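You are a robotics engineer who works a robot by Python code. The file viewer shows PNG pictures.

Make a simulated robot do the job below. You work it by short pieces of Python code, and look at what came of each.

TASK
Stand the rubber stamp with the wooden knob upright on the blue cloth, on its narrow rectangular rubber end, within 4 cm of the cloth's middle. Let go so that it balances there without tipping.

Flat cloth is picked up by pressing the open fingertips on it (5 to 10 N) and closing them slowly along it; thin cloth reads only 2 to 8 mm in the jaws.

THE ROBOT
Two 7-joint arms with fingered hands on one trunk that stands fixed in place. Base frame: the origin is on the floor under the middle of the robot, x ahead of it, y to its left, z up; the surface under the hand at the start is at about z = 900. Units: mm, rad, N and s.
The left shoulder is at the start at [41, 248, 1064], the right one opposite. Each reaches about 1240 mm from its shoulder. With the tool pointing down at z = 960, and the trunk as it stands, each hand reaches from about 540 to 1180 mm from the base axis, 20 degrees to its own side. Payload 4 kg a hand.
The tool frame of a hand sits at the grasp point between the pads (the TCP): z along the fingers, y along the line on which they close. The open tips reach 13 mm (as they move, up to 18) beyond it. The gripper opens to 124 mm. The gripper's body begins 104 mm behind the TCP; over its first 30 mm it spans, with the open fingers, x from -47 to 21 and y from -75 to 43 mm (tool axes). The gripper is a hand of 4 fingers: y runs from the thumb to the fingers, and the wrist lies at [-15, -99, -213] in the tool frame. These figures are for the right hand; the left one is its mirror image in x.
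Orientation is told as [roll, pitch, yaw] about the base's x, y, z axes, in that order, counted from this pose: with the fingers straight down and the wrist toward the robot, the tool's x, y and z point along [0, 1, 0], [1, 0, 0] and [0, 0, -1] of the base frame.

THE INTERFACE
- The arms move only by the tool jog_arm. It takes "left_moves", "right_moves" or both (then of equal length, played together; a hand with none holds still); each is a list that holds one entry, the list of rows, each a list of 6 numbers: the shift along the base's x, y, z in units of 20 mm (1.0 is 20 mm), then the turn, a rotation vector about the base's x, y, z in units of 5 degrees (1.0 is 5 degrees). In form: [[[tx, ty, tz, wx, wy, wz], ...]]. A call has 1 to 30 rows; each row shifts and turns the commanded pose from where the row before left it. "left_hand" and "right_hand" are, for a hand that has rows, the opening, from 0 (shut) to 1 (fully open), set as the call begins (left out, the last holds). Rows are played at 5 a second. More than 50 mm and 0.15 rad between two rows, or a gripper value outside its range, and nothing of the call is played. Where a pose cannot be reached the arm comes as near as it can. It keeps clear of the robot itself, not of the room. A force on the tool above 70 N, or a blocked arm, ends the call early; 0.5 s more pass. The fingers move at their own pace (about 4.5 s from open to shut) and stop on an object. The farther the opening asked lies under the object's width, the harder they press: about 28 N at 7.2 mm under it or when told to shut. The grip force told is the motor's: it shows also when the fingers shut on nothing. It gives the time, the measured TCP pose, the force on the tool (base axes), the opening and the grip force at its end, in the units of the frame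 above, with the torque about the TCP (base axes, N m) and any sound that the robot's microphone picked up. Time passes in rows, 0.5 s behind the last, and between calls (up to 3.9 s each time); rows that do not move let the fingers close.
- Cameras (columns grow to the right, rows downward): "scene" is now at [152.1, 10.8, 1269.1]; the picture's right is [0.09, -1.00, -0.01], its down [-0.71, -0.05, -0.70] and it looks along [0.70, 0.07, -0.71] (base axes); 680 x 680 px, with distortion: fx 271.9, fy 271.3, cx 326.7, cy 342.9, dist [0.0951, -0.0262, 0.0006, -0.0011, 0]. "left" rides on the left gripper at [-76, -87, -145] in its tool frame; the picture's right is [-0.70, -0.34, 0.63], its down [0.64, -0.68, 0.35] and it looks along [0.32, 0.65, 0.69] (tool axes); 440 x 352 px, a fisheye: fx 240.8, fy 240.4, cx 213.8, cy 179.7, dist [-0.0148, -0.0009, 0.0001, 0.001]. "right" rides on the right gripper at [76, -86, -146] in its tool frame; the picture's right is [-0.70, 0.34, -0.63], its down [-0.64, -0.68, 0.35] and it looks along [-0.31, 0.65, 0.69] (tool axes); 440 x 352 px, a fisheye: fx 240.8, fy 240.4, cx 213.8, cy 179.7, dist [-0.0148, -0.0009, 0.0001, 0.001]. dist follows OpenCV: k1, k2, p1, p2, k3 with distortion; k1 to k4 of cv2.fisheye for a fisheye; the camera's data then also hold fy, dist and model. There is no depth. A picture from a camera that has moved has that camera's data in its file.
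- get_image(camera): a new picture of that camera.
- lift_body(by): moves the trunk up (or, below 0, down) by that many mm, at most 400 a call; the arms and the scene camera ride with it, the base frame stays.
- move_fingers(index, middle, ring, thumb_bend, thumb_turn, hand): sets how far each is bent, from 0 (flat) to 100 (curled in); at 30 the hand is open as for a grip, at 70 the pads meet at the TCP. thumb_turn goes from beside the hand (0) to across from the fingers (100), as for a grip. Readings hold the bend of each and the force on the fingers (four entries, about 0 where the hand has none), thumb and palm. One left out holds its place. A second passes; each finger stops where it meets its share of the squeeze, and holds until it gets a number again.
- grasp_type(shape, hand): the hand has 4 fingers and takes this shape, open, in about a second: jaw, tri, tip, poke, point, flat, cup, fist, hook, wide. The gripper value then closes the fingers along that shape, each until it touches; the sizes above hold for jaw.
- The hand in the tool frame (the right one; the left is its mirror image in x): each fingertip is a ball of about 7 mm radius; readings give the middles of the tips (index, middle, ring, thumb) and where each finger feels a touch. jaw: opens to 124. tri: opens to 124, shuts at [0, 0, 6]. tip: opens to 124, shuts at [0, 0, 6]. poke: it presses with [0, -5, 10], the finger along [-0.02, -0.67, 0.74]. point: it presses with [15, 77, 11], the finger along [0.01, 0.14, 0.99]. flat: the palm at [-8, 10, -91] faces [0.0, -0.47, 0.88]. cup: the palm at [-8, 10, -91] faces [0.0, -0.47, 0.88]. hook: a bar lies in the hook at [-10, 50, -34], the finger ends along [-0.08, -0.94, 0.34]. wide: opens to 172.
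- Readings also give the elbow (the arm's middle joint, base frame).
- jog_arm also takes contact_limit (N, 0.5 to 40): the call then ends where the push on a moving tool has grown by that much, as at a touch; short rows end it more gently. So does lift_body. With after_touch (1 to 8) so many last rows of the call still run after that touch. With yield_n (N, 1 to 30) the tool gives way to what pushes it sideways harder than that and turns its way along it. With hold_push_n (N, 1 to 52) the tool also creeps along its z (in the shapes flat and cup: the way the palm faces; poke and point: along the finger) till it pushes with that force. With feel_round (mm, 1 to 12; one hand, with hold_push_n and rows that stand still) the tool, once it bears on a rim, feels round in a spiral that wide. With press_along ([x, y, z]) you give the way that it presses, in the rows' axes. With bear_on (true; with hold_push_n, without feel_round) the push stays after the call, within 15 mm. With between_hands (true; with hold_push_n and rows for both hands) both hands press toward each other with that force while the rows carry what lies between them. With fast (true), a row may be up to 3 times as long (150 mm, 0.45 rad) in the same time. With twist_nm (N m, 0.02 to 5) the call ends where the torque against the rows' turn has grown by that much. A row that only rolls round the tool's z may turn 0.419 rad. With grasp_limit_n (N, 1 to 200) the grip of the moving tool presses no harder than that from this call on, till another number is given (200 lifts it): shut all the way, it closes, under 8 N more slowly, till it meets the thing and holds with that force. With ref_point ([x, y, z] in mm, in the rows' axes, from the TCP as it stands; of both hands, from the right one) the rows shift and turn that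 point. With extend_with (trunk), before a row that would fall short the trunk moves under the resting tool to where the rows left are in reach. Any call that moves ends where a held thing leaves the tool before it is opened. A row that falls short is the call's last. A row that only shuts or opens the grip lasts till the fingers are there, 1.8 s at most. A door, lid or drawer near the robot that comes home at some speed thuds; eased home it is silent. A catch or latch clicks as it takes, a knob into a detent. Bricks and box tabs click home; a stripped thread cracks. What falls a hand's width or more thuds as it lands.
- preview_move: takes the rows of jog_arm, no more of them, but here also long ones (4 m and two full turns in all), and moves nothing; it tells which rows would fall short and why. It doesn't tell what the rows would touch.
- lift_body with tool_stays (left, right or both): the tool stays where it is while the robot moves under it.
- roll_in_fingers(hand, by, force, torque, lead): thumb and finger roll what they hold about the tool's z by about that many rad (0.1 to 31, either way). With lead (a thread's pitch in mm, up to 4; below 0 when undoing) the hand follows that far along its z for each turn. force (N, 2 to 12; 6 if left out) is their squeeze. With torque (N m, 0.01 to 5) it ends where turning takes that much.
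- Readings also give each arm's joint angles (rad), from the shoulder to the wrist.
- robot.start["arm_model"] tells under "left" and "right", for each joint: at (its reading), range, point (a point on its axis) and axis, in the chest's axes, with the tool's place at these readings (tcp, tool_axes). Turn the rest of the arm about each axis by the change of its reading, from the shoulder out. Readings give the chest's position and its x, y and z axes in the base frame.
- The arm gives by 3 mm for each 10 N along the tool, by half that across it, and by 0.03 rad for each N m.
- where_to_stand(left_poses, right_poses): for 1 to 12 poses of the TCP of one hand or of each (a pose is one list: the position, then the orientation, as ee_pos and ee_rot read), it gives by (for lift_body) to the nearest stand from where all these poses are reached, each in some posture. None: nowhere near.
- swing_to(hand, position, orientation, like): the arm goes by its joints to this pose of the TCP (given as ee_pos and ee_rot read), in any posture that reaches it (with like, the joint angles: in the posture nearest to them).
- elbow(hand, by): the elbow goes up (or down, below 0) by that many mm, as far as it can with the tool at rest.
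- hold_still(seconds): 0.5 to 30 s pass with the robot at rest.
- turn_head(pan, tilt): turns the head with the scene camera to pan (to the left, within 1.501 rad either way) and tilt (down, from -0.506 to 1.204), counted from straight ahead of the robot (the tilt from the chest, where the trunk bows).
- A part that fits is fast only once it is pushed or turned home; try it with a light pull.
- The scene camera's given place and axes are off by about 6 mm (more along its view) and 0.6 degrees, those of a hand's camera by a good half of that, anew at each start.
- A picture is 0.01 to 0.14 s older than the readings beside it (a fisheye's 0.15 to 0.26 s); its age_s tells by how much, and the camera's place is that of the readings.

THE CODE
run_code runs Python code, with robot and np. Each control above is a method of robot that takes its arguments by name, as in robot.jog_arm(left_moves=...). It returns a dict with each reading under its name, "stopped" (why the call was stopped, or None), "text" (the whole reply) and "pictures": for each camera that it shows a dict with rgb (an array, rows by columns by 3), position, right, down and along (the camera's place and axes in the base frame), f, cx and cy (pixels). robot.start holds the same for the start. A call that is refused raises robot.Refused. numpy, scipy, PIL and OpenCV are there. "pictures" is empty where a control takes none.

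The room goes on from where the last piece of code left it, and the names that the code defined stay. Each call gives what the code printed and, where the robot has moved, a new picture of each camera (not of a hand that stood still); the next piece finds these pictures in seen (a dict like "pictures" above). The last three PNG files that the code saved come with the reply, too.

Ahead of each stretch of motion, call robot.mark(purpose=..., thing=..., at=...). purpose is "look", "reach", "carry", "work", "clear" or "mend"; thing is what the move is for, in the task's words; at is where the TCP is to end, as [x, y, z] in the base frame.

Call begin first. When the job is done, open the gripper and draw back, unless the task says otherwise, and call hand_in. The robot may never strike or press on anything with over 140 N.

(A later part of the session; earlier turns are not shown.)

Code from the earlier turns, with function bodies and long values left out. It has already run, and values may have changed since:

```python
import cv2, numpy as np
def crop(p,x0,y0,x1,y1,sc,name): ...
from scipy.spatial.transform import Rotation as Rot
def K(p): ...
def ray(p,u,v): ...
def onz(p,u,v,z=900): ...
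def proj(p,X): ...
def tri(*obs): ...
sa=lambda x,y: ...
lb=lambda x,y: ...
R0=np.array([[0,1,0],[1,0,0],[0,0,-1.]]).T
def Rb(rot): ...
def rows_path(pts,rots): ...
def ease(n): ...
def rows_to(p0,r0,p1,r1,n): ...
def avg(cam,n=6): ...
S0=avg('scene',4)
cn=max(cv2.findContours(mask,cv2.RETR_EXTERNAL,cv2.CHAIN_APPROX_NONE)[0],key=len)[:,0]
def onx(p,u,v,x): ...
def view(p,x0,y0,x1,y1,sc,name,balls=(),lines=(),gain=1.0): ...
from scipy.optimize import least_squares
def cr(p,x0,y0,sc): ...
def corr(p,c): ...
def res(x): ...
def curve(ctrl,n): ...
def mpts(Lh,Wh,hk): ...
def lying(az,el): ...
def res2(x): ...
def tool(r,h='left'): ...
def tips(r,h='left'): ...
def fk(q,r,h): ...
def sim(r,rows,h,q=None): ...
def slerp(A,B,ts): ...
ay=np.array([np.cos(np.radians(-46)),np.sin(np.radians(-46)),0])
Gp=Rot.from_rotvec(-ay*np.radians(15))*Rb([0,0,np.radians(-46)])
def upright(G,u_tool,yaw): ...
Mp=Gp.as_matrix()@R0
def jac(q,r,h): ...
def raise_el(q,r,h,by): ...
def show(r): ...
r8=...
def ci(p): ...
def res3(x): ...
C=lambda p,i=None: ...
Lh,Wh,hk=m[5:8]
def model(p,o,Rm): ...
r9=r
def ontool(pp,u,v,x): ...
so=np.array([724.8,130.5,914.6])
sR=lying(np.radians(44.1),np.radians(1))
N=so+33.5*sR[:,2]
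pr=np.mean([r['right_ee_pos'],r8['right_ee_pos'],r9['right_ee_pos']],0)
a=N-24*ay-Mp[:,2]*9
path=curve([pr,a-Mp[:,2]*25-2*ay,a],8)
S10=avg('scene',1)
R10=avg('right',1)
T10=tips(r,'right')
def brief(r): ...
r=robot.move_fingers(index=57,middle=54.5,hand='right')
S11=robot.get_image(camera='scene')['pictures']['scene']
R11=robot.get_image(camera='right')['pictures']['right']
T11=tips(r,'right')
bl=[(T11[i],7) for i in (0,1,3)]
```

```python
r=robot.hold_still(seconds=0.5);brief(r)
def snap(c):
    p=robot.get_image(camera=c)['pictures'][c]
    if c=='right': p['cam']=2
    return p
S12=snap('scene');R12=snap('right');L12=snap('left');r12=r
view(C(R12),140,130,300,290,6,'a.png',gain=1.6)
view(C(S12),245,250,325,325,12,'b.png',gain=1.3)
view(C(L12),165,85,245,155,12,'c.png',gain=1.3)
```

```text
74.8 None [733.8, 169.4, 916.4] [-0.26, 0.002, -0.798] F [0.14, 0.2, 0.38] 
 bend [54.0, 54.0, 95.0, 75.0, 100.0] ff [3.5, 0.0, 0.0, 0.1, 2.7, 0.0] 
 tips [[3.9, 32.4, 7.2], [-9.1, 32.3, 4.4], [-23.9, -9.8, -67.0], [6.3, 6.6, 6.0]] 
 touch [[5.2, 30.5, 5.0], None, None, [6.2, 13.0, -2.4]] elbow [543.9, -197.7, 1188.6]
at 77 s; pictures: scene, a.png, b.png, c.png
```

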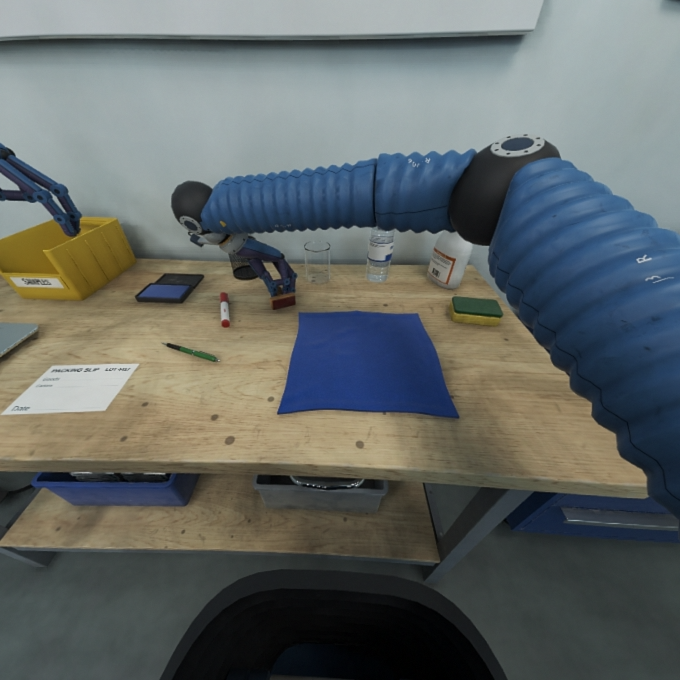

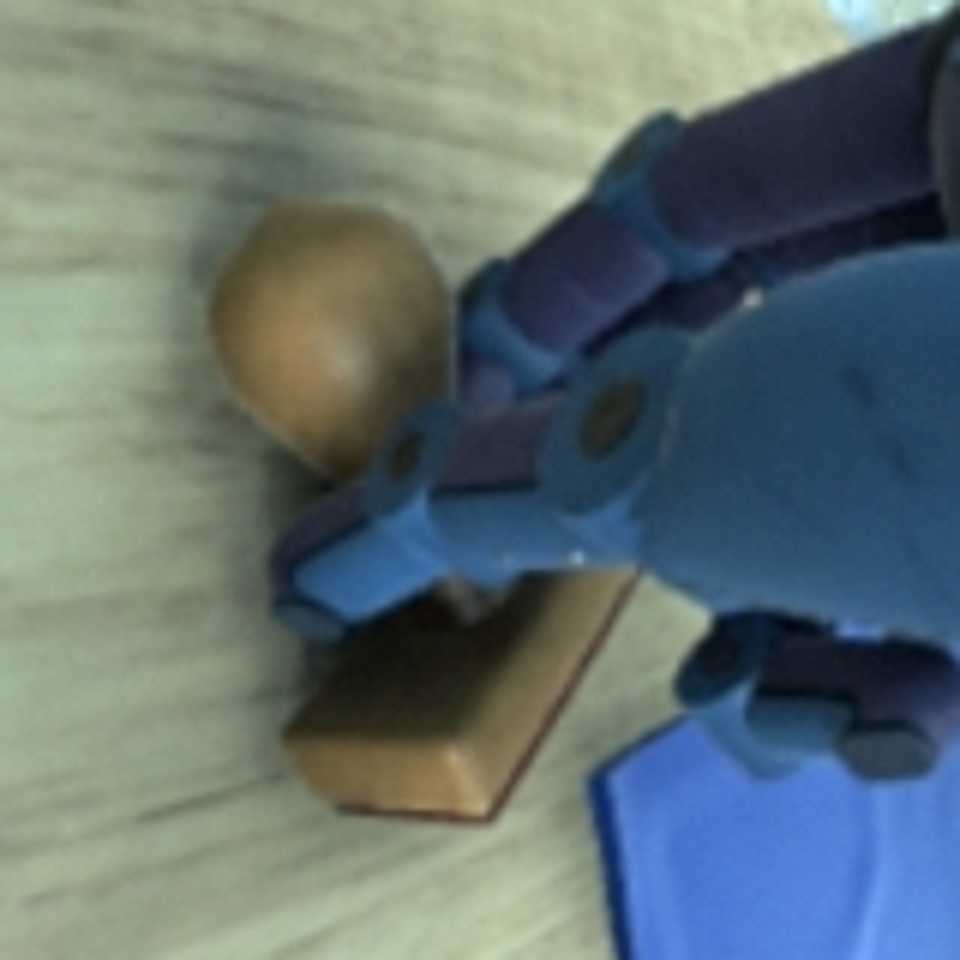

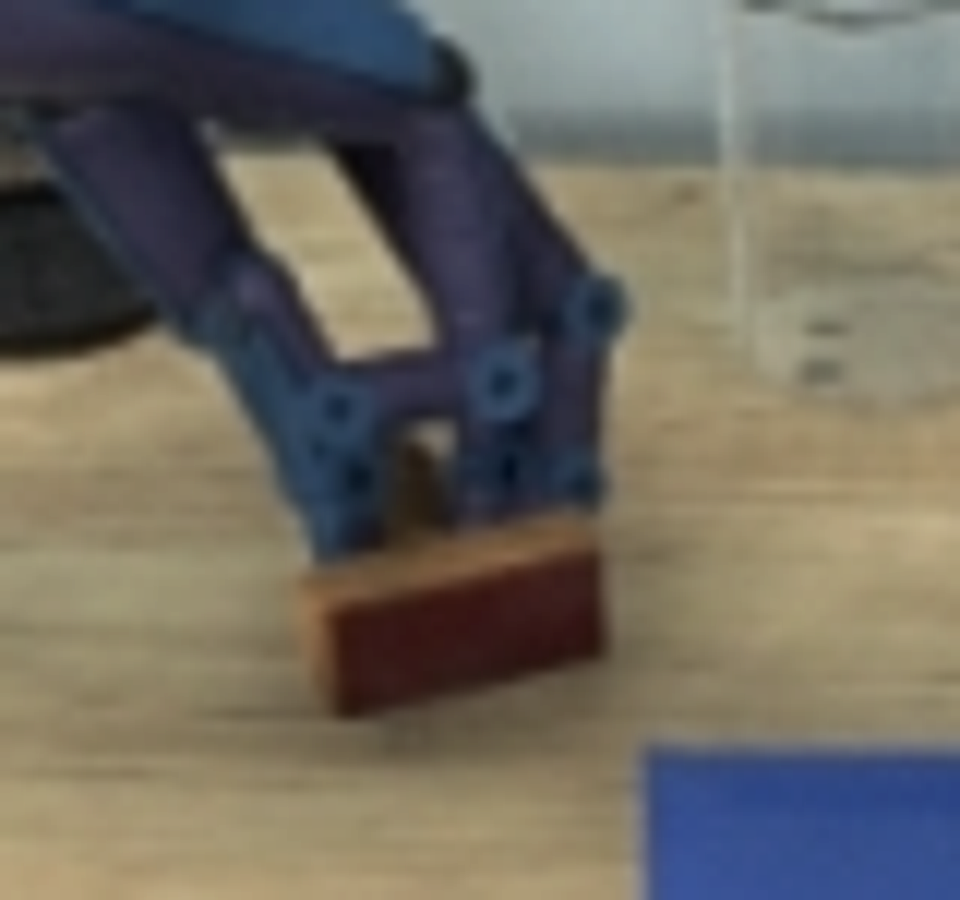

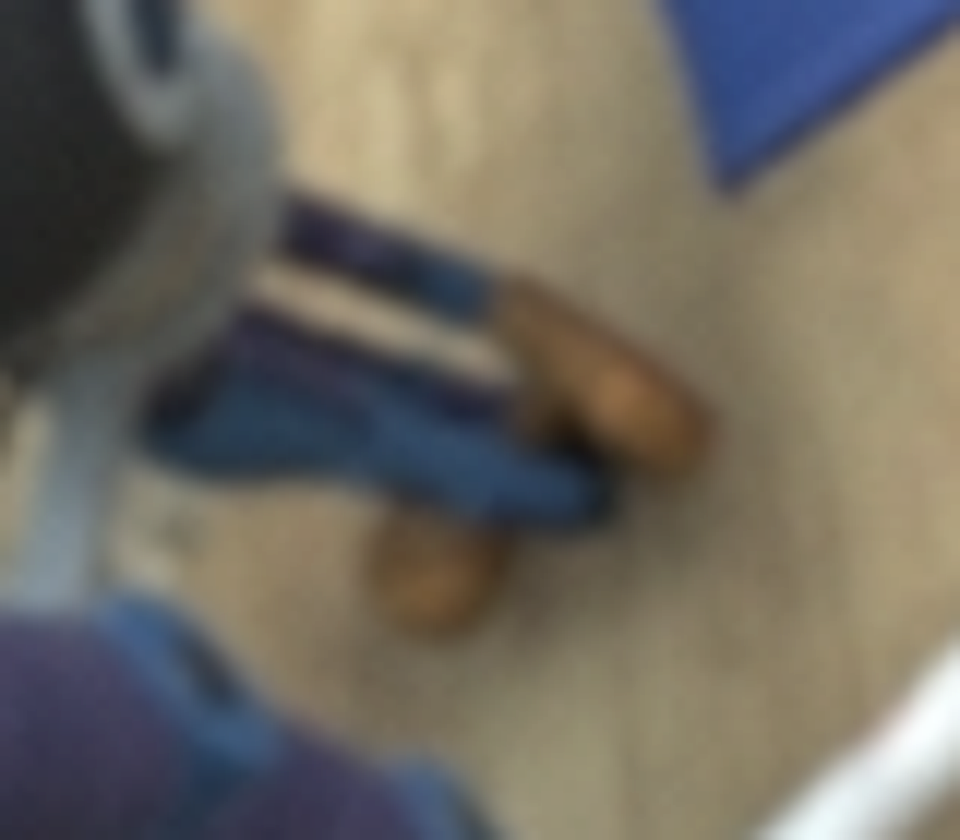

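```python
MP=dict(TL=[Lh,Wh,0],TR=[-Lh,Wh,0],BR=[-Lh,-Wh,0],BL=[Lh,-Wh,0],K=[0,0,hk],uTL=[Lh+.7,Wh+.3,14],uBL=[Lh+1,-Wh-.5,14.5],uTR=[-Lh-.7,Wh+.3,14],uBR=[-Lh-1,-Wh-.5,14.5])
def fitpose(ob,o0,R0_):
    def rs(x):
        Rm=Rot.from_rotvec(x[3:6]).as_matrix()@R0_;o=[]
        for n,(p,u,v) in ob: o+=list((proj(p,x[:3]+Rm@MP[n])[0]+x[6+2*ci(p):8+2*ci(p)]-[u,v])/.6)
        return np.r_[o,x[6:]/[1.2,1.2,1.2,1.2,.4,.4]]
    f=least_squares(rs,np.r_[o0,np.zeros(9)]);sd=np.sqrt(np.diag(np.linalg.inv(f.jac.T@f.jac)))
    print('rms',np.sqrt(np.mean(f.fun**2)).round(2),'sd deg',np.degrees(sd[3:6]))
    return f.x[:3],Rot.from_rotvec(f.x[3:6]).as_matrix()@R0_
a=cr(C(R12),140,130,6);b=cr(C(S12),245,250,12);c=cr(C(L12),165,85,12)
o12,Q12=fitpose([('K',a(331,320)),('TL',a(493,823)),('BL',a(336,810)),('uBL',a(284,737)),('uTL',a(447,745)),('TL',b(331,608)),('TR',b(598,548)),('BR',b(606,655)),('BL',b(338,717)),('K',c(437,570))],so,sR)
p,M=tool(r12,'right');oT=M.T@(o12-p);QT=M.T@Q12;print(o12,Q12.T,'\ntool',oT,QT.T)
view(C(R12),140,130,300,290,6,'a.png',[],model(C(R12),o12,Q12),gain=1.6)
body=dict(ringPIP=([-26,35,-42],8),ringDIP=([-25,-2,-47],7.5),mid=([-9,32,5],6.5),midDIP=([-9,47,-12],7.5),midPIP=([-9,62,-45],9),palm=([-30,36,-97],13),flange=([-15,-55,-165],40),wrist=([-15,-99,-213],45))
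def clear(oT,QT): return {n:round(float((np.array(c)-oT)@QT[:,2]-rad),1) for n,(c,rad) in body.items()}
print(clear(oT,QT))
G=Rb(r['right_ee_rot']);gT=oT+38*QT[:,2]
for yaw in (55,70):
    Gf=upright(G,QT[:,2],yaw);print(yaw,(Gf.as_matrix()@R0).T,np.degrees((Gf*G.inv()).magnitude()))
    g0=p+M@gT
    gp=curve([g0,g0+[0,0,50],[650,50,972],[552,-55,972],[552,-55,942]],20);Gs=slerp(G,Gf,ease(20))
    rw=rows_path([g-Gi.as_matrix()@R0@gT for g,Gi in zip(gp,Gs)],Gs)
    for o in sim(r,rw,'right')[1::3]: print('  ',o)
```

```text
rms 0.4 sd deg [1.338 0.825 1.174]
[720.23  141.15  914.842] [[-0.494  0.869  0.036]
 [-0.018 -0.051  0.999]
 [ 0.869  0.492  0.041]] 
tool [-28.054  10.755   9.053] [[ 0.236 -0.967 -0.098]
 [-0.304  0.022 -0.953]
 [ 0.923  0.254 -0.288]]
{'ringPIP': 14.8, 'ringDIP': 8.2, 'mid': 17.7, 'midDIP': 25.4, 'midPIP': 37.2, 'palm': 22.2, 'flange': 5.5, 'wrist': 3.2}
55 [[-0.217  0.317  0.923]
 [ 0.964 -0.08   0.254]
 [ 0.154  0.945 -0.288]] 100.43490509215813
   (array([729., 168., 933.]), array([ 545., -203., 1193.]), array([ 680.,  257., 1145.]), array([ 1.979, -0.012, -1.743,  1.385, -1.742,  1.938, -1.14 ]))
   (array([708., 146., 962.]), array([ 541., -281., 1209.]), array([ 629.,  192., 1179.]), array([ 2.004,  0.138, -1.678,  1.624, -1.807,  1.814, -1.057]))
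   (array([663.,  97., 974.]), array([ 520., -407., 1194.]), array([ 546.,   73., 1177.]), array([ 1.984,  0.386, -1.619,  1.988, -1.981,  1.609, -0.932]))
   (array([610.,  42., 975.]), array([ 465., -540., 1140.]), array([ 469.,  -59., 1135.]), array([ 1.891,  0.671, -1.582,  2.311, -2.281,  1.344, -0.84 ]))
   (array([561., -10., 971.]), array([ 372., -648., 1066.]), array([ 418., -169., 1069.]), array([ 1.714,  0.954, -1.556,  2.505, -2.655,  1.009, -0.771]))
   (array([526., -47., 956.]), array([ 281., -705., 1011.]), array([ 395., -237., 1002.]), array([ 1.478,  1.148, -1.505,  2.559, -3.06 ,  0.682, -0.624]))
   (array([519., -54., 939.]), array([ 255., -713.,  982.]), array([ 395., -253.,  962.]), array([ 1.318,  1.183, -1.446,  2.538, -3.311,  0.558, -0.489]))
70 [[-0.292  0.25   0.923]
 [ 0.952  0.172  0.254]
 [-0.095  0.953 -0.288]] 107.55487629572825
   (array([729., 167., 933.]), array([ 545., -204., 1193.]), array([ 681.,  256., 1146.]), array([ 1.978, -0.01 , -1.741,  1.387, -1.741,  1.934, -1.146]))
   (array([708., 145., 963.]), array([ 542., -287., 1206.]), array([ 633.,  185., 1183.]), array([ 1.998,  0.151, -1.667,  1.628, -1.801,  1.792, -1.095]))
   (array([662.,  95., 975.]), array([ 517., -423., 1183.]), array([ 557.,   57., 1183.]), array([ 1.959,  0.419, -1.589,  1.984, -1.957,  1.547, -1.032]))
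   (array([609.,  38., 976.]), array([ 450., -564., 1117.]), array([ 493.,  -85., 1139.]), array([ 1.835,  0.729, -1.521,  2.282, -2.194,  1.199, -1.028]))
   (array([561., -15., 972.]), array([ 345., -669., 1047.]), array([ 456., -201., 1072.]), array([ 1.64 ,  1.017, -1.469,  2.432, -2.435,  0.74 , -1.056]))
   (array([527., -53., 957.]), array([ 261., -714., 1002.]), array([ 445., -269., 1002.]), array([ 1.399,  1.184, -1.392,  2.449, -2.693,  0.323, -1.001]))
   (array([520., -60., 939.]), array([ 239., -717.,  966.]), array([ 450., -284.,  962.]), array([ 1.195,  1.197, -1.266,  2.419, -2.856,  0.169, -0.941]))
at 77 s; pictures: a.png
```

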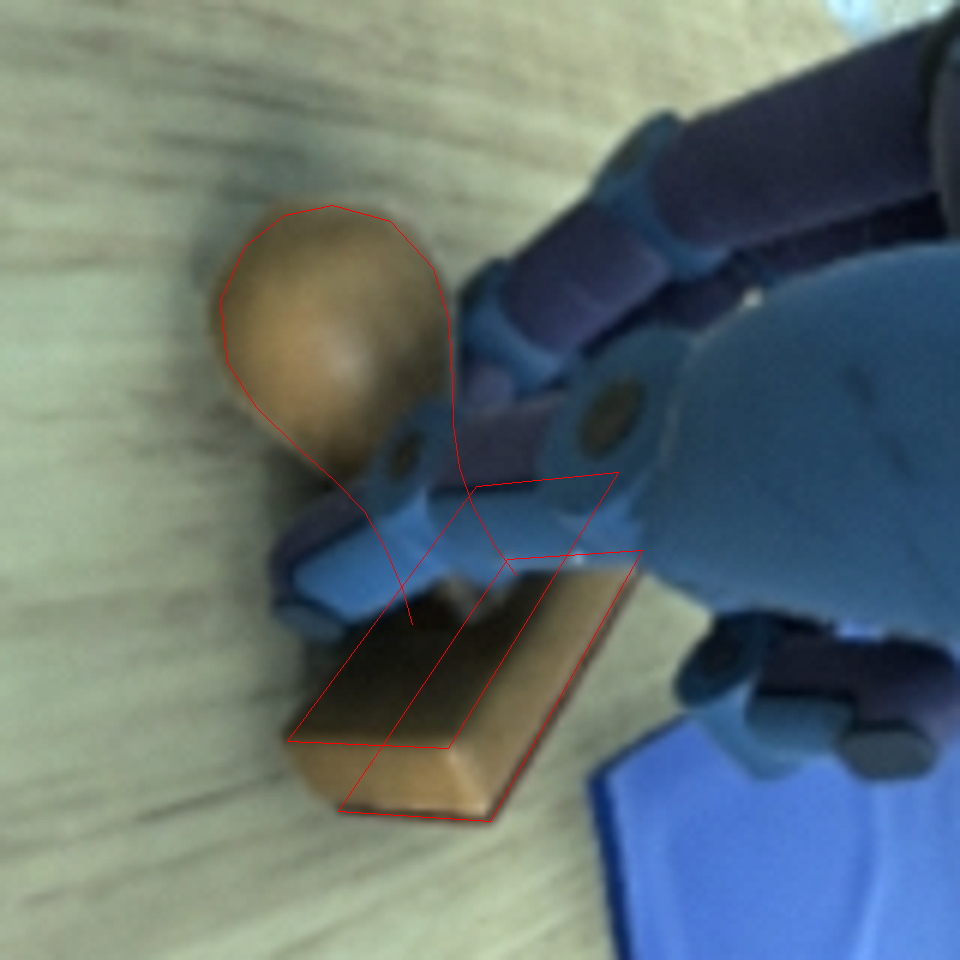

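```python
robot.mark(purpose="mend",thing="grip on the rubber stamp's neck",at=[737,172,917])
r=robot.elbow(hand='right',by=140);brief(r)
r=robot.move_fingers(thumb_bend=72,hand='right');brief(r)
p,M=tool(r,'right');G=Rb(r['right_ee_rot']);G2=Rot.from_rotvec(-ay*np.radians(9))*G
it=np.array([8,30,5.]);w0=p+M@it;w1=w0+3.5*np.array([np.cos(np.radians(44)),np.sin(np.radians(44)),0]);w1[2]=909.8
e=ease(4);Gs=slerp(G,G2,e)
rw=rows_path([w0+(w1-w0)*t-Gi.as_matrix()@R0@it for t,Gi in zip(e,Gs)],Gs)
r=robot.jog_arm(right_moves=[rw]);brief(r);print(tips(r,'right'))
R13=snap('right');view(C(R13),140,130,300,290,6,'a.png',gain=1.6)
```

```text
79.1 None [734.1, 169.5, 916.1] [-0.262, 0.0, -0.799] F [0.3, 0.4, 1.2] 
 bend [54.0, 54.0, 95.0, 75.0, 100.0] ff [4.5, 0.1, 0.1, 0.0, 2.9, 0.0] 
 tips [[2.9, 30.5, 5.2], [-9.1, 32.3, 4.4], [-23.9, -9.8, -67.0], [6.3, 6.6, 6.0]] 
 touch [[4.5, 29.0, 7.2], None, None, [5.1, 12.9, -2.6]] elbow [469.8, -118.3, 1332.4]
80.4 None [733.7, 169.8, 916.2] [-0.26, 0.002, -0.798] F [0.03, -0.18, 0.64] 
 bend [54.0, 54.0, 95.0, 71.0, 100.0] ff [1.5, 0.1, 0.0, 0.0, 0.0, 0.0] 
 tips [[2.9, 30.5, 5.2], [-9.1, 32.3, 4.4], [-23.9, -9.8, -67.0], [5.2, -1.3, 6.4]] 
 touch [[2.5, 30.7, 10.3], None, None, None] elbow [468.5, -116.5, 1331.2]
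82.0 None [736.7, 172.8, 917.7] [-0.421, 0.001, -0.8] F [-0.5, -0.1, 0.1] 
 bend [54.0, 54.0, 95.0, 71.0, 100.0] ff [0.1, 0.0, 0.0, 0.0, 0.0, 0.1] 
 tips [[3.6, 30.9, 5.5], [-9.1, 32.3, 4.4], [-23.9, -9.8, -67.0], [5.1, -3.1, 7.0]] 
 touch None elbow [490.8, -108.1, 1283.4]
[[758.968 151.362 911.178]
 [751.956 142.59  917.371]
 [733.916 183.659 988.627]
 [735.821 176.28  909.23 ]]
at 83 s; pictures: scene, right, a.png
```

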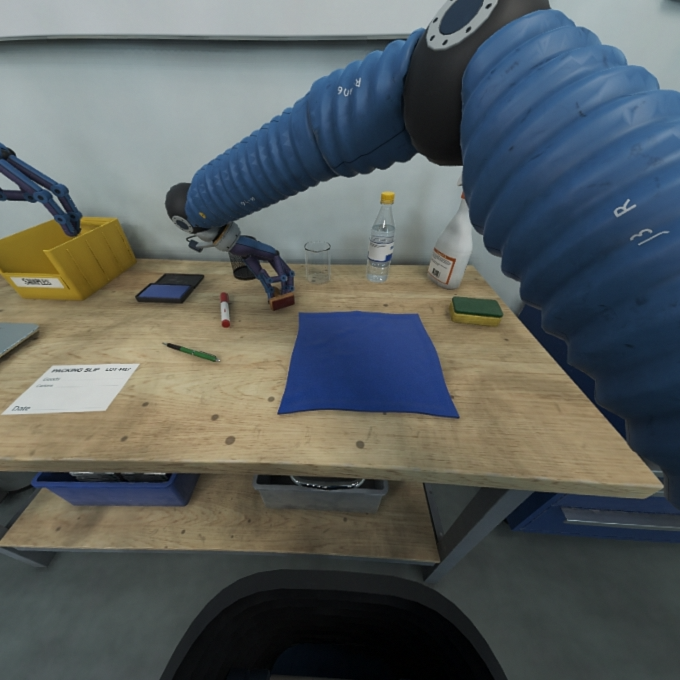

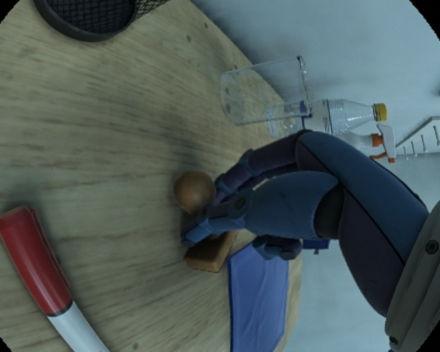

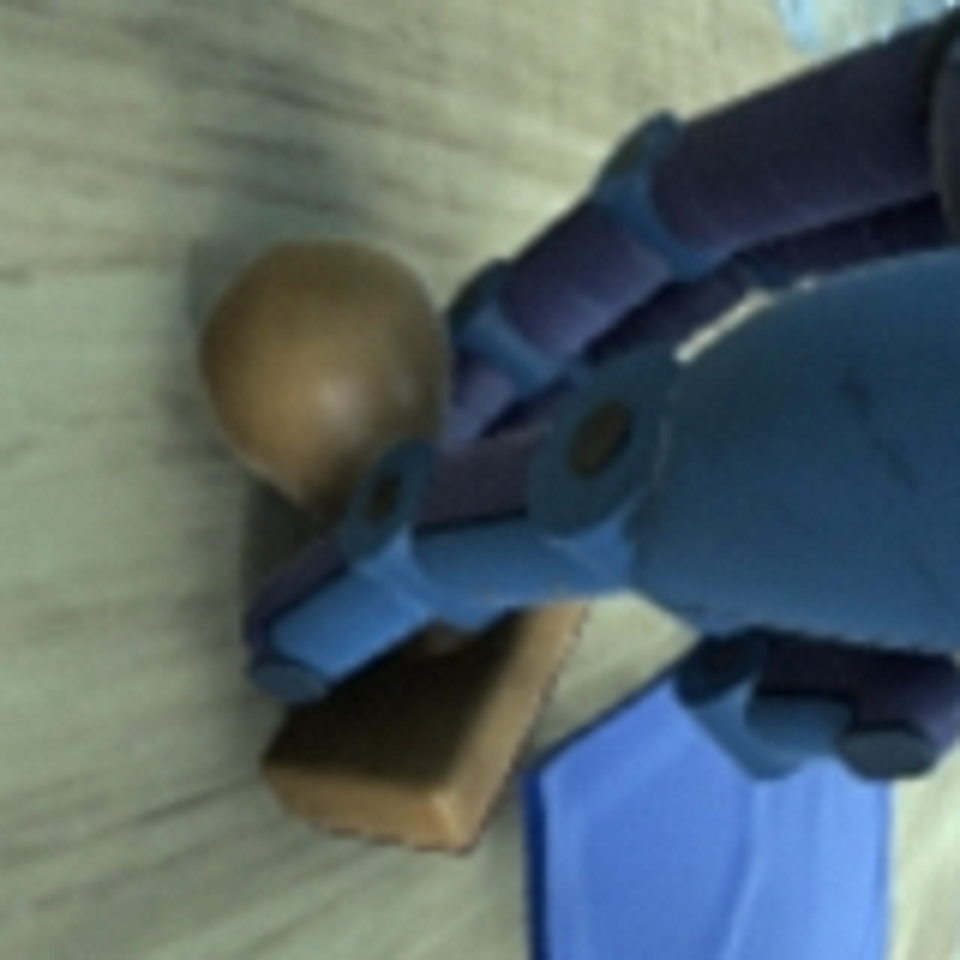

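```python
d=(-3.5*ay+[0,0,-0.8])/20
r=robot.jog_arm(right_moves=[[[*map(float,d/2),0,0,0]]*2]);brief(r)
r=robot.move_fingers(index=60.5,middle=56.5,thumb_bend=73.7,hand='right');brief(r)
r=robot.hold_still(seconds=1.0);brief(r)
R13=snap('right');S13=snap('scene');L13=snap('left');r13=r
view(C(R13),140,130,300,290,6,'a.png',gain=1.6)
view(C(S13),245,250,325,325,12,'b.png',gain=1.3)
view(C(L13),165,85,245,155,12,'c.png',gain=1.3)
```

```text
85.7 None [734.6, 175.9, 916.9] [-0.419, 0.0, -0.8] F [0.0, -0.9, 0.9] 
 bend [54.0, 54.0, 95.0, 71.0, 100.0] ff [0.0, 0.1, 0.0, 0.0, 0.0, 0.0] 
 tips [[3.6, 30.9, 5.5], [-9.1, 32.3, 4.4], [-23.9, -9.8, -67.0], [5.1, -3.1, 7.0]] 
 touch None elbow [502.3, -117.0, 1269.6]
87.1 None [734.4, 175.8, 916.9] [-0.422, -0.002, -0.799] F [-0.09, -0.04, 0.7] 
 bend [58.0, 56.0, 95.0, 72.0, 100.0] ff [8.1, 2.9, 0.0, 0.1, 4.9, 0.1] 
 tips [[7.6, 26.5, 6.2], [-9.4, 29.1, 5.0], [-23.9, -9.8, -67.0], [4.7, -1.8, 6.4]] 
 touch [[8.8, 22.9, 4.0], [-13.8, 26.3, 12.2], None, [8.2, 6.7, -5.5]] elbow [502.3, -117.0, 1269.6]
88.4 None [734.5, 176.1, 917.0] [-0.422, -0.002, -0.799] F [-0.45, 0.93, 1.6] 
 bend [58.0, 56.0, 95.0, 73.0, 100.0] ff [7.2, 1.9, 0.0, 0.0, 4.9, 0.1] 
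 tips [[7.1, 26.1, 5.8], [-9.4, 29.1, 5.0], [-23.9, -9.8, -67.0], [5.3, -1.4, 5.7]] 
 touch [[8.8, 23.7, 4.2], [-13.2, 26.4, 13.0], None, [8.2, 7.3, -6.1]] elbow [502.3, -117.0, 1269.6]
at 90 s; pictures: scene, right, a.png, b.png, c.png
```

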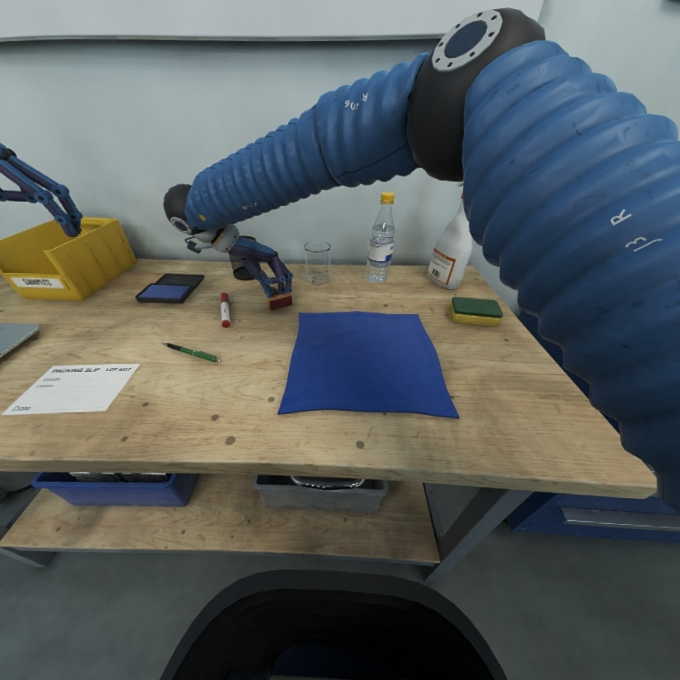

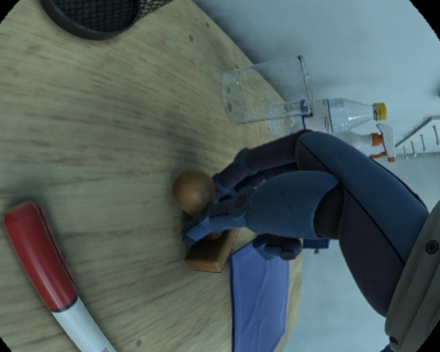

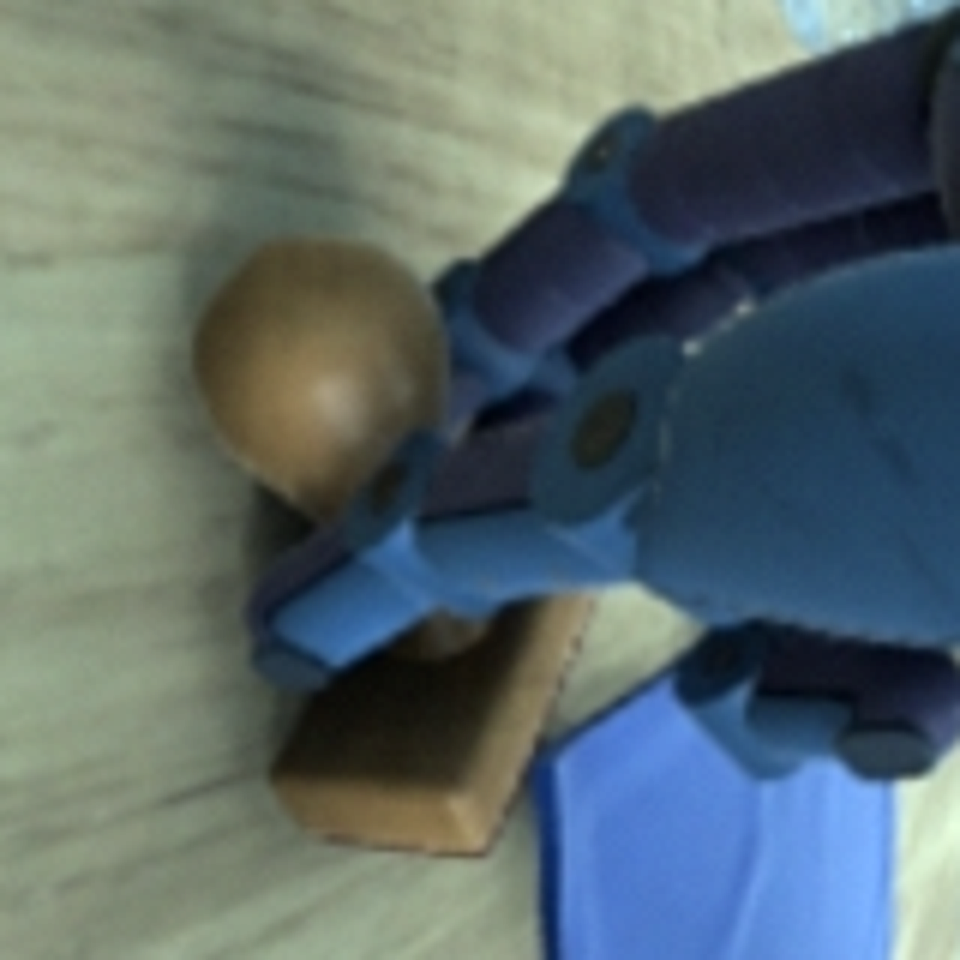

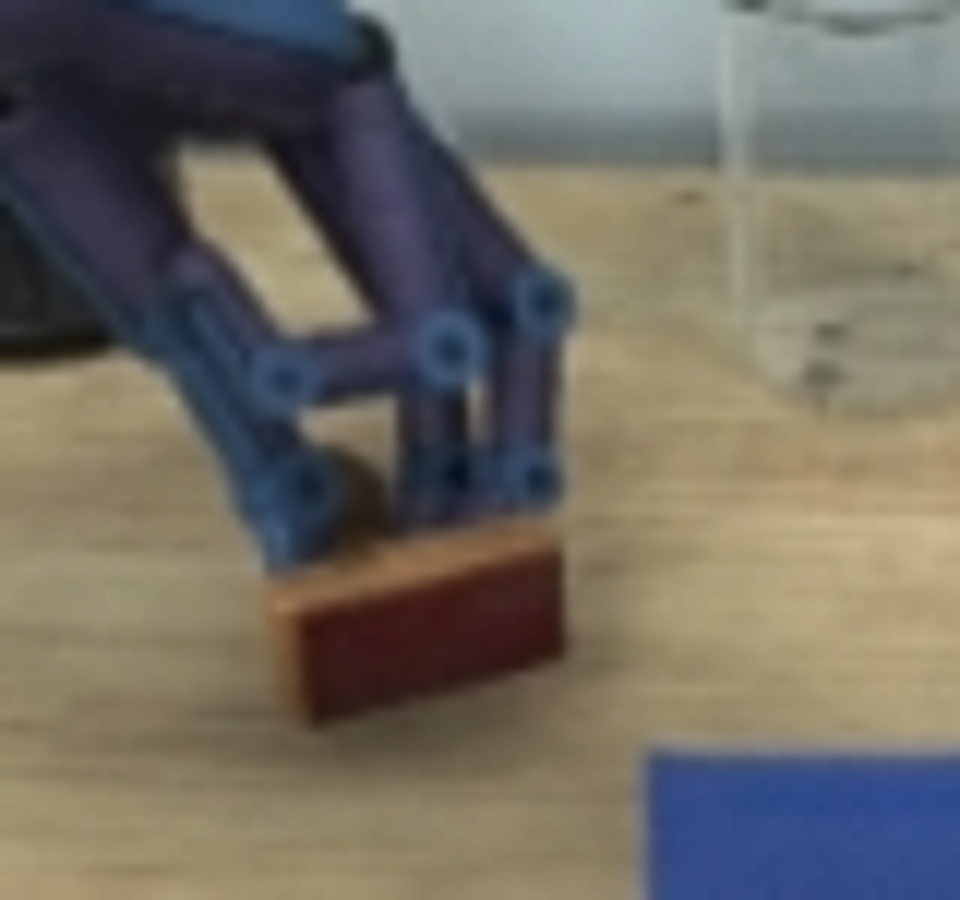

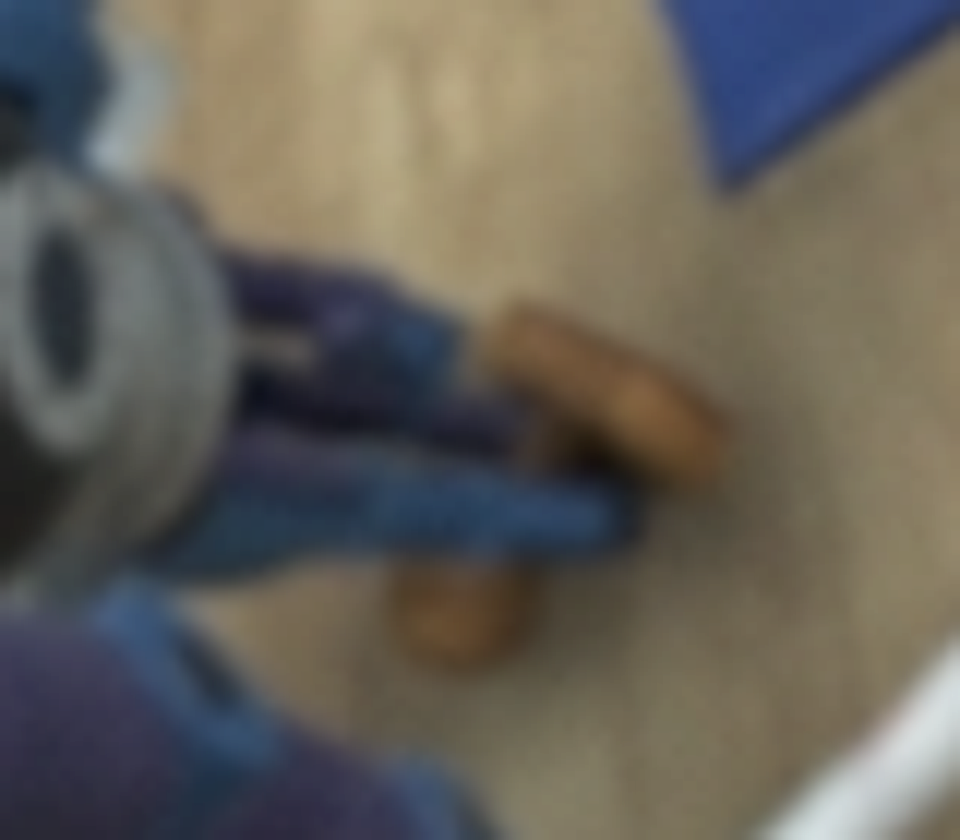

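```python
a=cr(C(R13),140,130,6);b=cr(C(S13),245,250,12);c=cr(C(L13),165,85,12)
o13,Q13=fitpose([('K',a(320,362)),('TL',a(488,853)),('BL',a(322,838)),('uBL',a(270,772)),('uTL',a(447,790)),('TL',b(299,617)),('TR',b(562,545)),('BR',b(567,652)),('BL',b(310,728)),('K',c(460,602))],o12,Q12)
p,M=tool(r13,'right');oT=M.T@(o13-p);QT=M.T@Q13;print('tool',oT,QT.T,clear(oT,QT))
G=Rb(r['right_ee_rot']);gT=oT+38*QT[:,2];Gf=upright(G,QT[:,2],72)
def grip_rows(r,gT,ctrl,G1,n):
    p,M=tool(r,'right');G=Rb(r['right_ee_rot']);g0=p+M@gT
    gp=curve([g0]+[np.array(c_,float) for c_ in ctrl],n);Gs=slerp(G,G1,ease(n))
    return rows_path([g-Gi.as_matrix()@R0@gT for g,Gi in zip(gp,Gs)],Gs)
g0=p+M@gT;G1=slerp(G,Gf,[0.2])[0]
robot.mark(purpose="carry",thing="rubber stamp to the middle of the blue cloth",at=[540,-58,938])
r=robot.jog_arm(right_moves=[grip_rows(r,gT,[g0+[0,0,25],g0+[-12,-12,36]],G1,10)]);brief(r)
R14=snap('right');r14=r
view(C(R14),140,130,300,290,6,'a.png',gain=1.6)
```

```text
rms 0.57 sd deg [1.325 0.834 1.227]
tool [-27.102   8.18   14.005] [[ 0.119 -0.987 -0.111]
 [-0.41   0.052 -0.91 ]
 [ 0.904  0.154 -0.399]] {'ringPIP': 19.4, 'ringDIP': 17.1, 'mid': 17.1, 'midDIP': 25.2, 'midPIP': 39.2, 'palm': 32.9, 'flange': 32.5, 'wrist': 39.9}
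93.5 None [721.5, 160.9, 951.4] [-0.108, 0.124, -0.587] F [-0.1, -0.1, -0.8] 
 bend [57.0, 56.0, 95.0, 73.0, 100.0] ff [5.2, 1.8, 0.0, 0.0, 4.3, 0.0] 
 tips [[7.1, 26.1, 5.8], [-9.4, 29.1, 5.0], [-23.9, -9.8, -67.0], [5.8, -0.4, 5.4]] 
 touch [[8.9, 23.9, 1.4], [-13.7, 25.4, 13.1], None, [8.3, 7.7, -5.1]] elbow [521.1, -252.3, 1266.3]
at 94 s; pictures: scene, right, a.png
```

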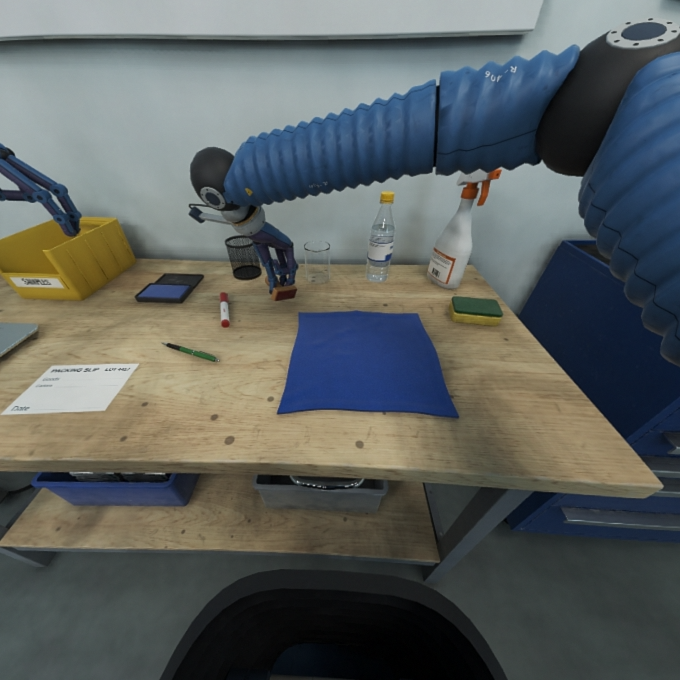

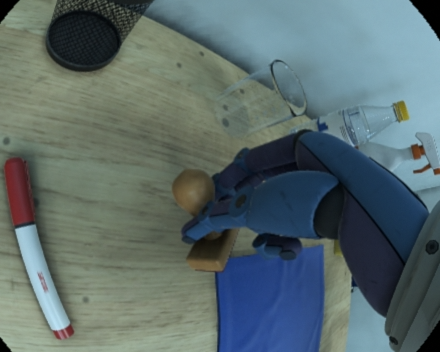

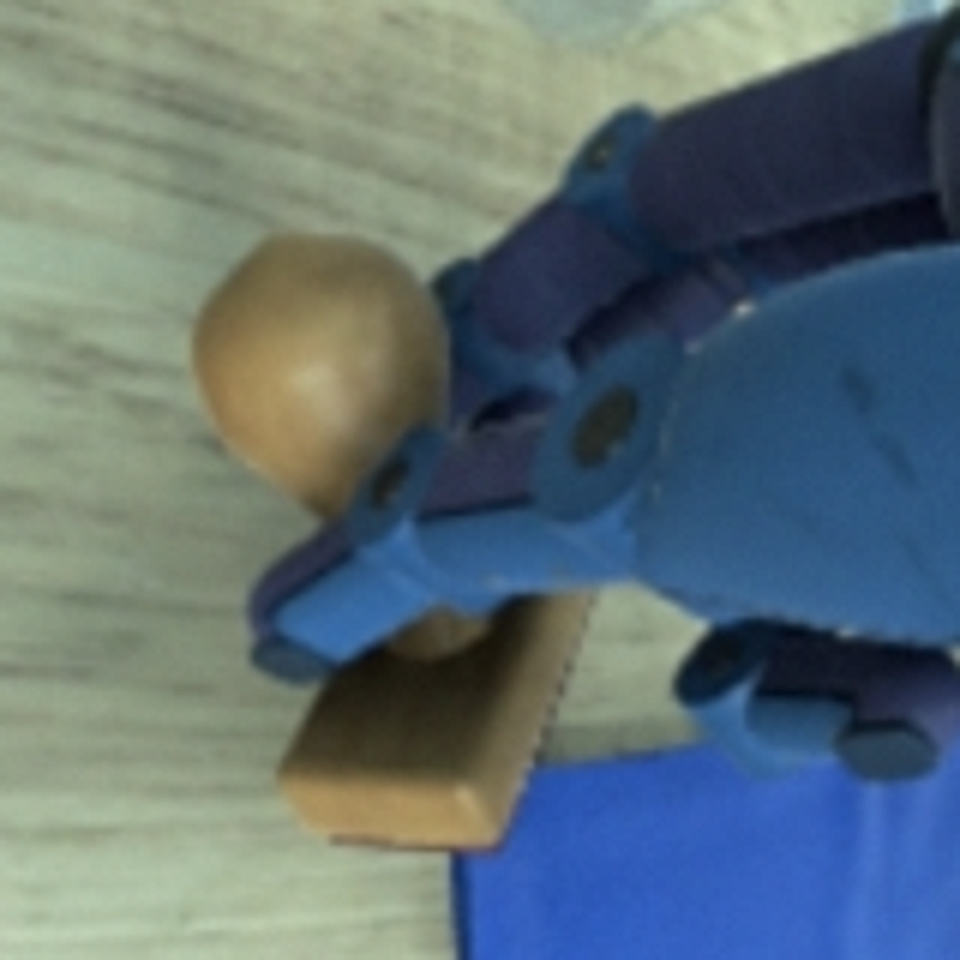

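```python
W=np.array([onz(C(S0),u,v,904)[:2] for u,v in cn],np.float32); Mo=cv2.moments(W); mid=np.array([Mo['m10']/Mo['m00'],Mo['m01']/Mo['m00']]);tg=mid+[-6,-13];print(mid,tg)
rw=grip_rows(r,gT,[[690,100,962],[600,0,962],[tg[0],tg[1],958]],Gf,28)
for o in sim(r,rw,'right')[3::4]: print('  ',o)
pv=robot.preview_move(right_moves=[rw])['text'];print(pv)
if pv.startswith('every row'):
    r=robot.jog_arm(right_moves=[rw+[[0]*6]*2]);show(r)
    R15=snap('right');S15=snap('scene');L15=snap('left');r15=r
    p,M=tool(r,'right');u,v=proj(C(S15),p+M@gT)[0].astype(int);x15,y15=u-45,v-45;print(x15,y15)
    view(C(R15),140,130,300,290,6,'a.png',gain=1.6)
    view(C(S15),x15,y15,x15+90,y15+90,11,'b.png',gain=1.4)
```

```text
[560.717 -42.78 ] [554.717 -55.78 ]
   (array([707., 145., 961.]), array([ 520., -285., 1268.]), array([ 643.,  173., 1186.]), array([ 2.138,  0.144, -1.832,  1.618, -1.626,  1.577, -1.195]))
   (array([680., 113., 964.]), array([ 508., -374., 1259.]), array([ 603.,   92., 1186.]), array([ 2.128,  0.318, -1.793,  1.835, -1.726,  1.412, -1.152]))
   (array([644.,  69., 966.]), array([ 476., -488., 1222.]), array([ 556.,  -17., 1167.]), array([ 2.077,  0.553, -1.75 ,  2.073, -1.889,  1.178, -1.136]))
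   (array([605.,  22., 965.]), array([ 416., -596., 1158.]), array([ 519., -127., 1127.]), array([ 1.972,  0.807, -1.711,  2.254, -2.06 ,  0.881, -1.179]))
   (array([569., -21., 963.]), array([ 342., -670., 1102.]), array([ 498., -216., 1075.]), array([ 1.851,  1.021, -1.696,  2.342, -2.16 ,  0.534, -1.28 ]))
   (array([544., -52., 960.]), array([ 288., -705., 1080.]), array([ 490., -270., 1031.]), array([ 1.799,  1.145, -1.747,  2.358, -2.141,  0.225, -1.42 ]))
   (array([535., -64., 959.]), array([ 272., -713., 1086.]), array([ 488., -289., 1013.]), array([ 1.845,  1.178, -1.844,  2.354, -2.089,  0.079, -1.506]))
every row is in reach
right fingertips at the last pose, as now bent (base frame): [[566.0, -47.0, 958.0], [573.0, -52.0, 944.0], [555.0, -133.0, 953.0], [540.0, -55.0, 953.0]]
time: 103.0
right_ee_pos: [543.9, -62.6, 950.3]
right_ee_rot: [1.157, -0.151, 0.298]
right_force: [0.2, -0.7, -0.2]
right_mean force: [-0.44, 0.11, 0.04]
right_torque: [0.01, 0.04, 0.01]
right_opening: 13.3
right_finger_force: 4.9
right_shape: fingers
right_bend: [58.0, 56.0, 95.0, 71.0, 100.0]
right_finger forces: [4.4, 2.4, 0.0, 0.0, 3.1, 0.1]
right_fingertips: [[6.9, 25.4, 5.1], [-9.2, 29.5, 4.2], [-23.9, -9.8, -67.0], [5.1, -2.9, 6.6]]
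right_touch: [[9.4, 21.6, 1.7], [-13.3, 25.6, 12.2], -, [7.5, 6.1, -6.3]]
right_joint angles: [1.864, 1.159, -1.869, 2.337, -2.033, 0.072, -1.56]
right_elbow: [278.2, -710.2, 1089.8]
right joints allow a turn about the tool's z of: [6.109, -2.443]
stops so far: 1
325 287
at 105 s; pictures: scene, right, a.png, b.png
```

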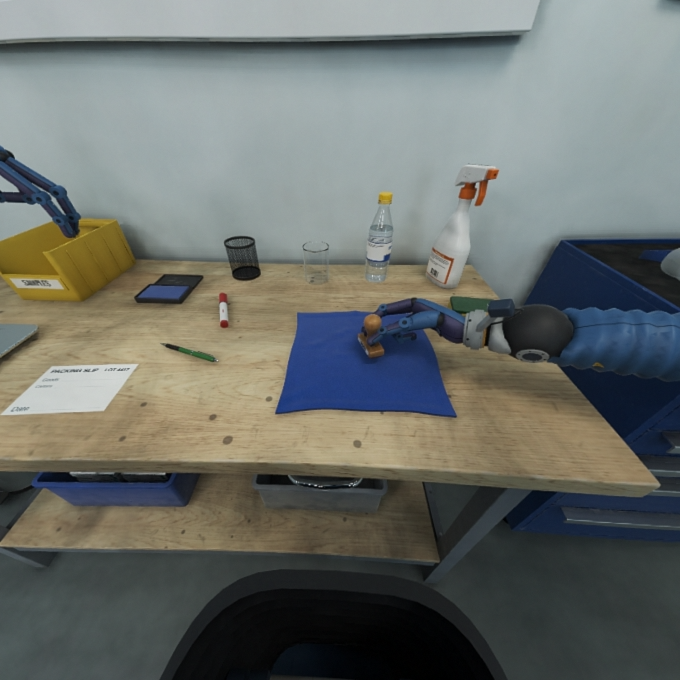

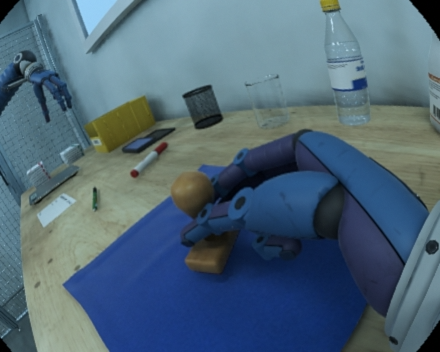

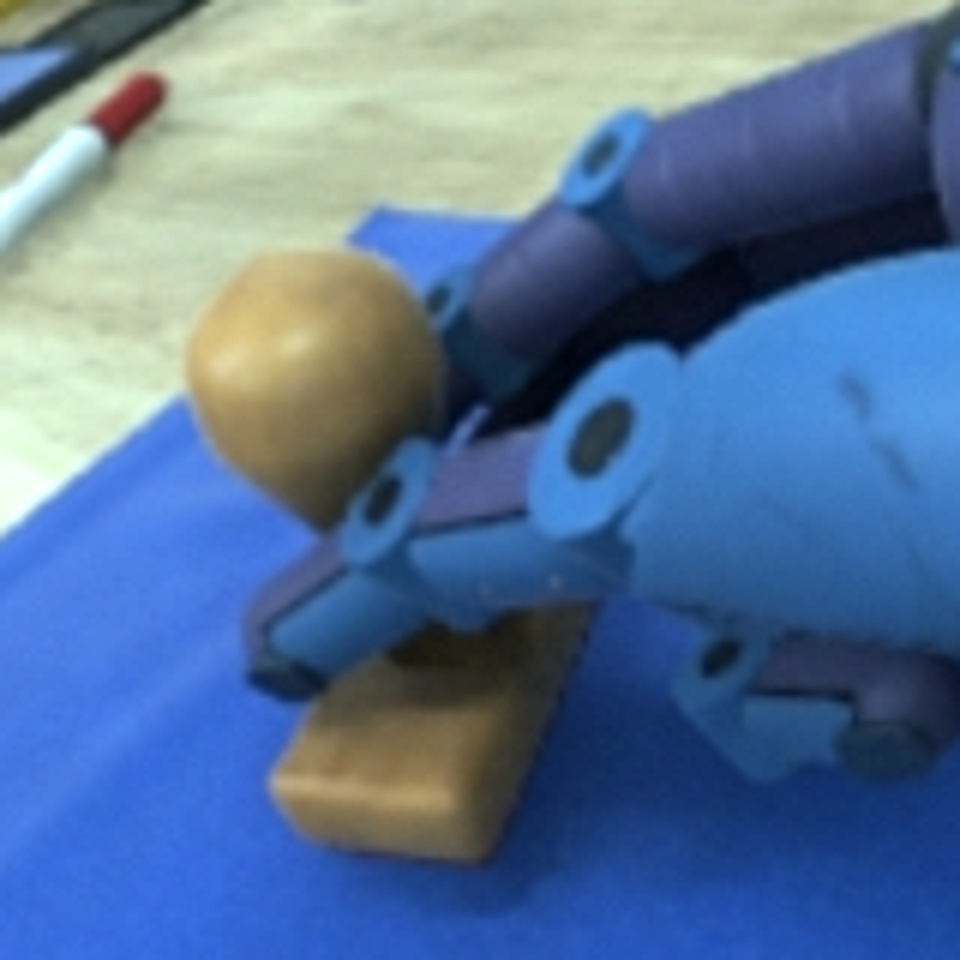

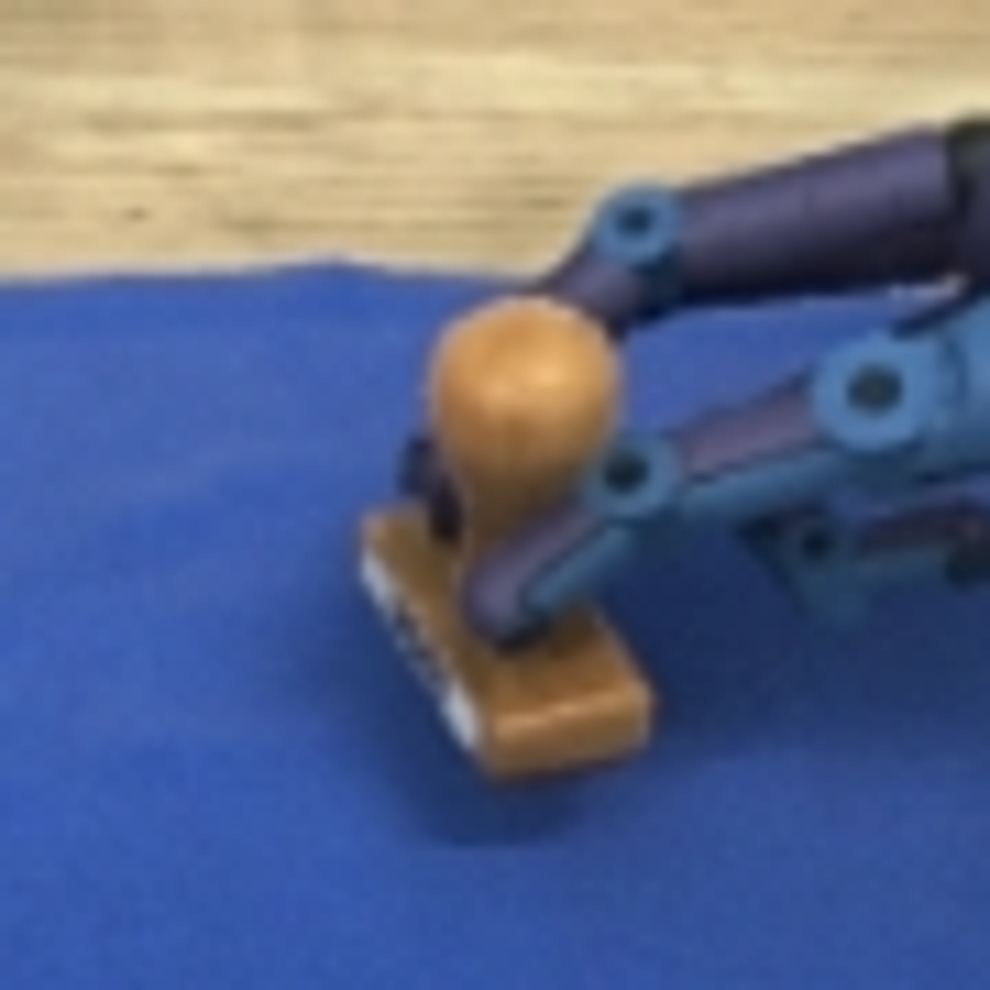

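```python
a=cr(C(R15),140,130,6);b=cr(C(S15),x15,y15,11)
p,M=tool(r15,'right')
o15,Q15=fitpose([('K',a(315,375)),('TL',a(486,864)),('BL',a(322,845)),('uBL',a(270,780)),('uTL',a(450,797)),('K',b(526,394)),('uBL',b(482,730)),('uTL',b(648,690)),('uBR',b(362,522)),('BL',b(497,786)),('TL',b(645,752))],p+M@oT,M@QT)
print(o15,Q15.T,np.degrees(np.arccos(Q15[2,2])))
view(C(S15),x15,y15,x15+90,y15+90,11,'a.png',[],model(C(S15),o15,Q15)+[[o15,o15+[0,0,75]]],gain=1.4)
u,v=proj(C(L15),o15+[0,0,35])[0].astype(int)
view(C(L15),u-30,max(v-25,0),u+30,v+25,14,'b.png',[],model(C(L15),o15,Q15)+[[o15,o15+[0,0,75]]],gain=1.4)
```

```text
rms 1.06 sd deg [0.977 0.712 1.027]
[555.87  -57.67  917.607] [[-0.937 -0.35   0.01 ]
 [ 0.35  -0.937  0.014]
 [ 0.005  0.016  1.   ]] 0.9805650436894832
at 105 s; pictures: a.png, b.png
```

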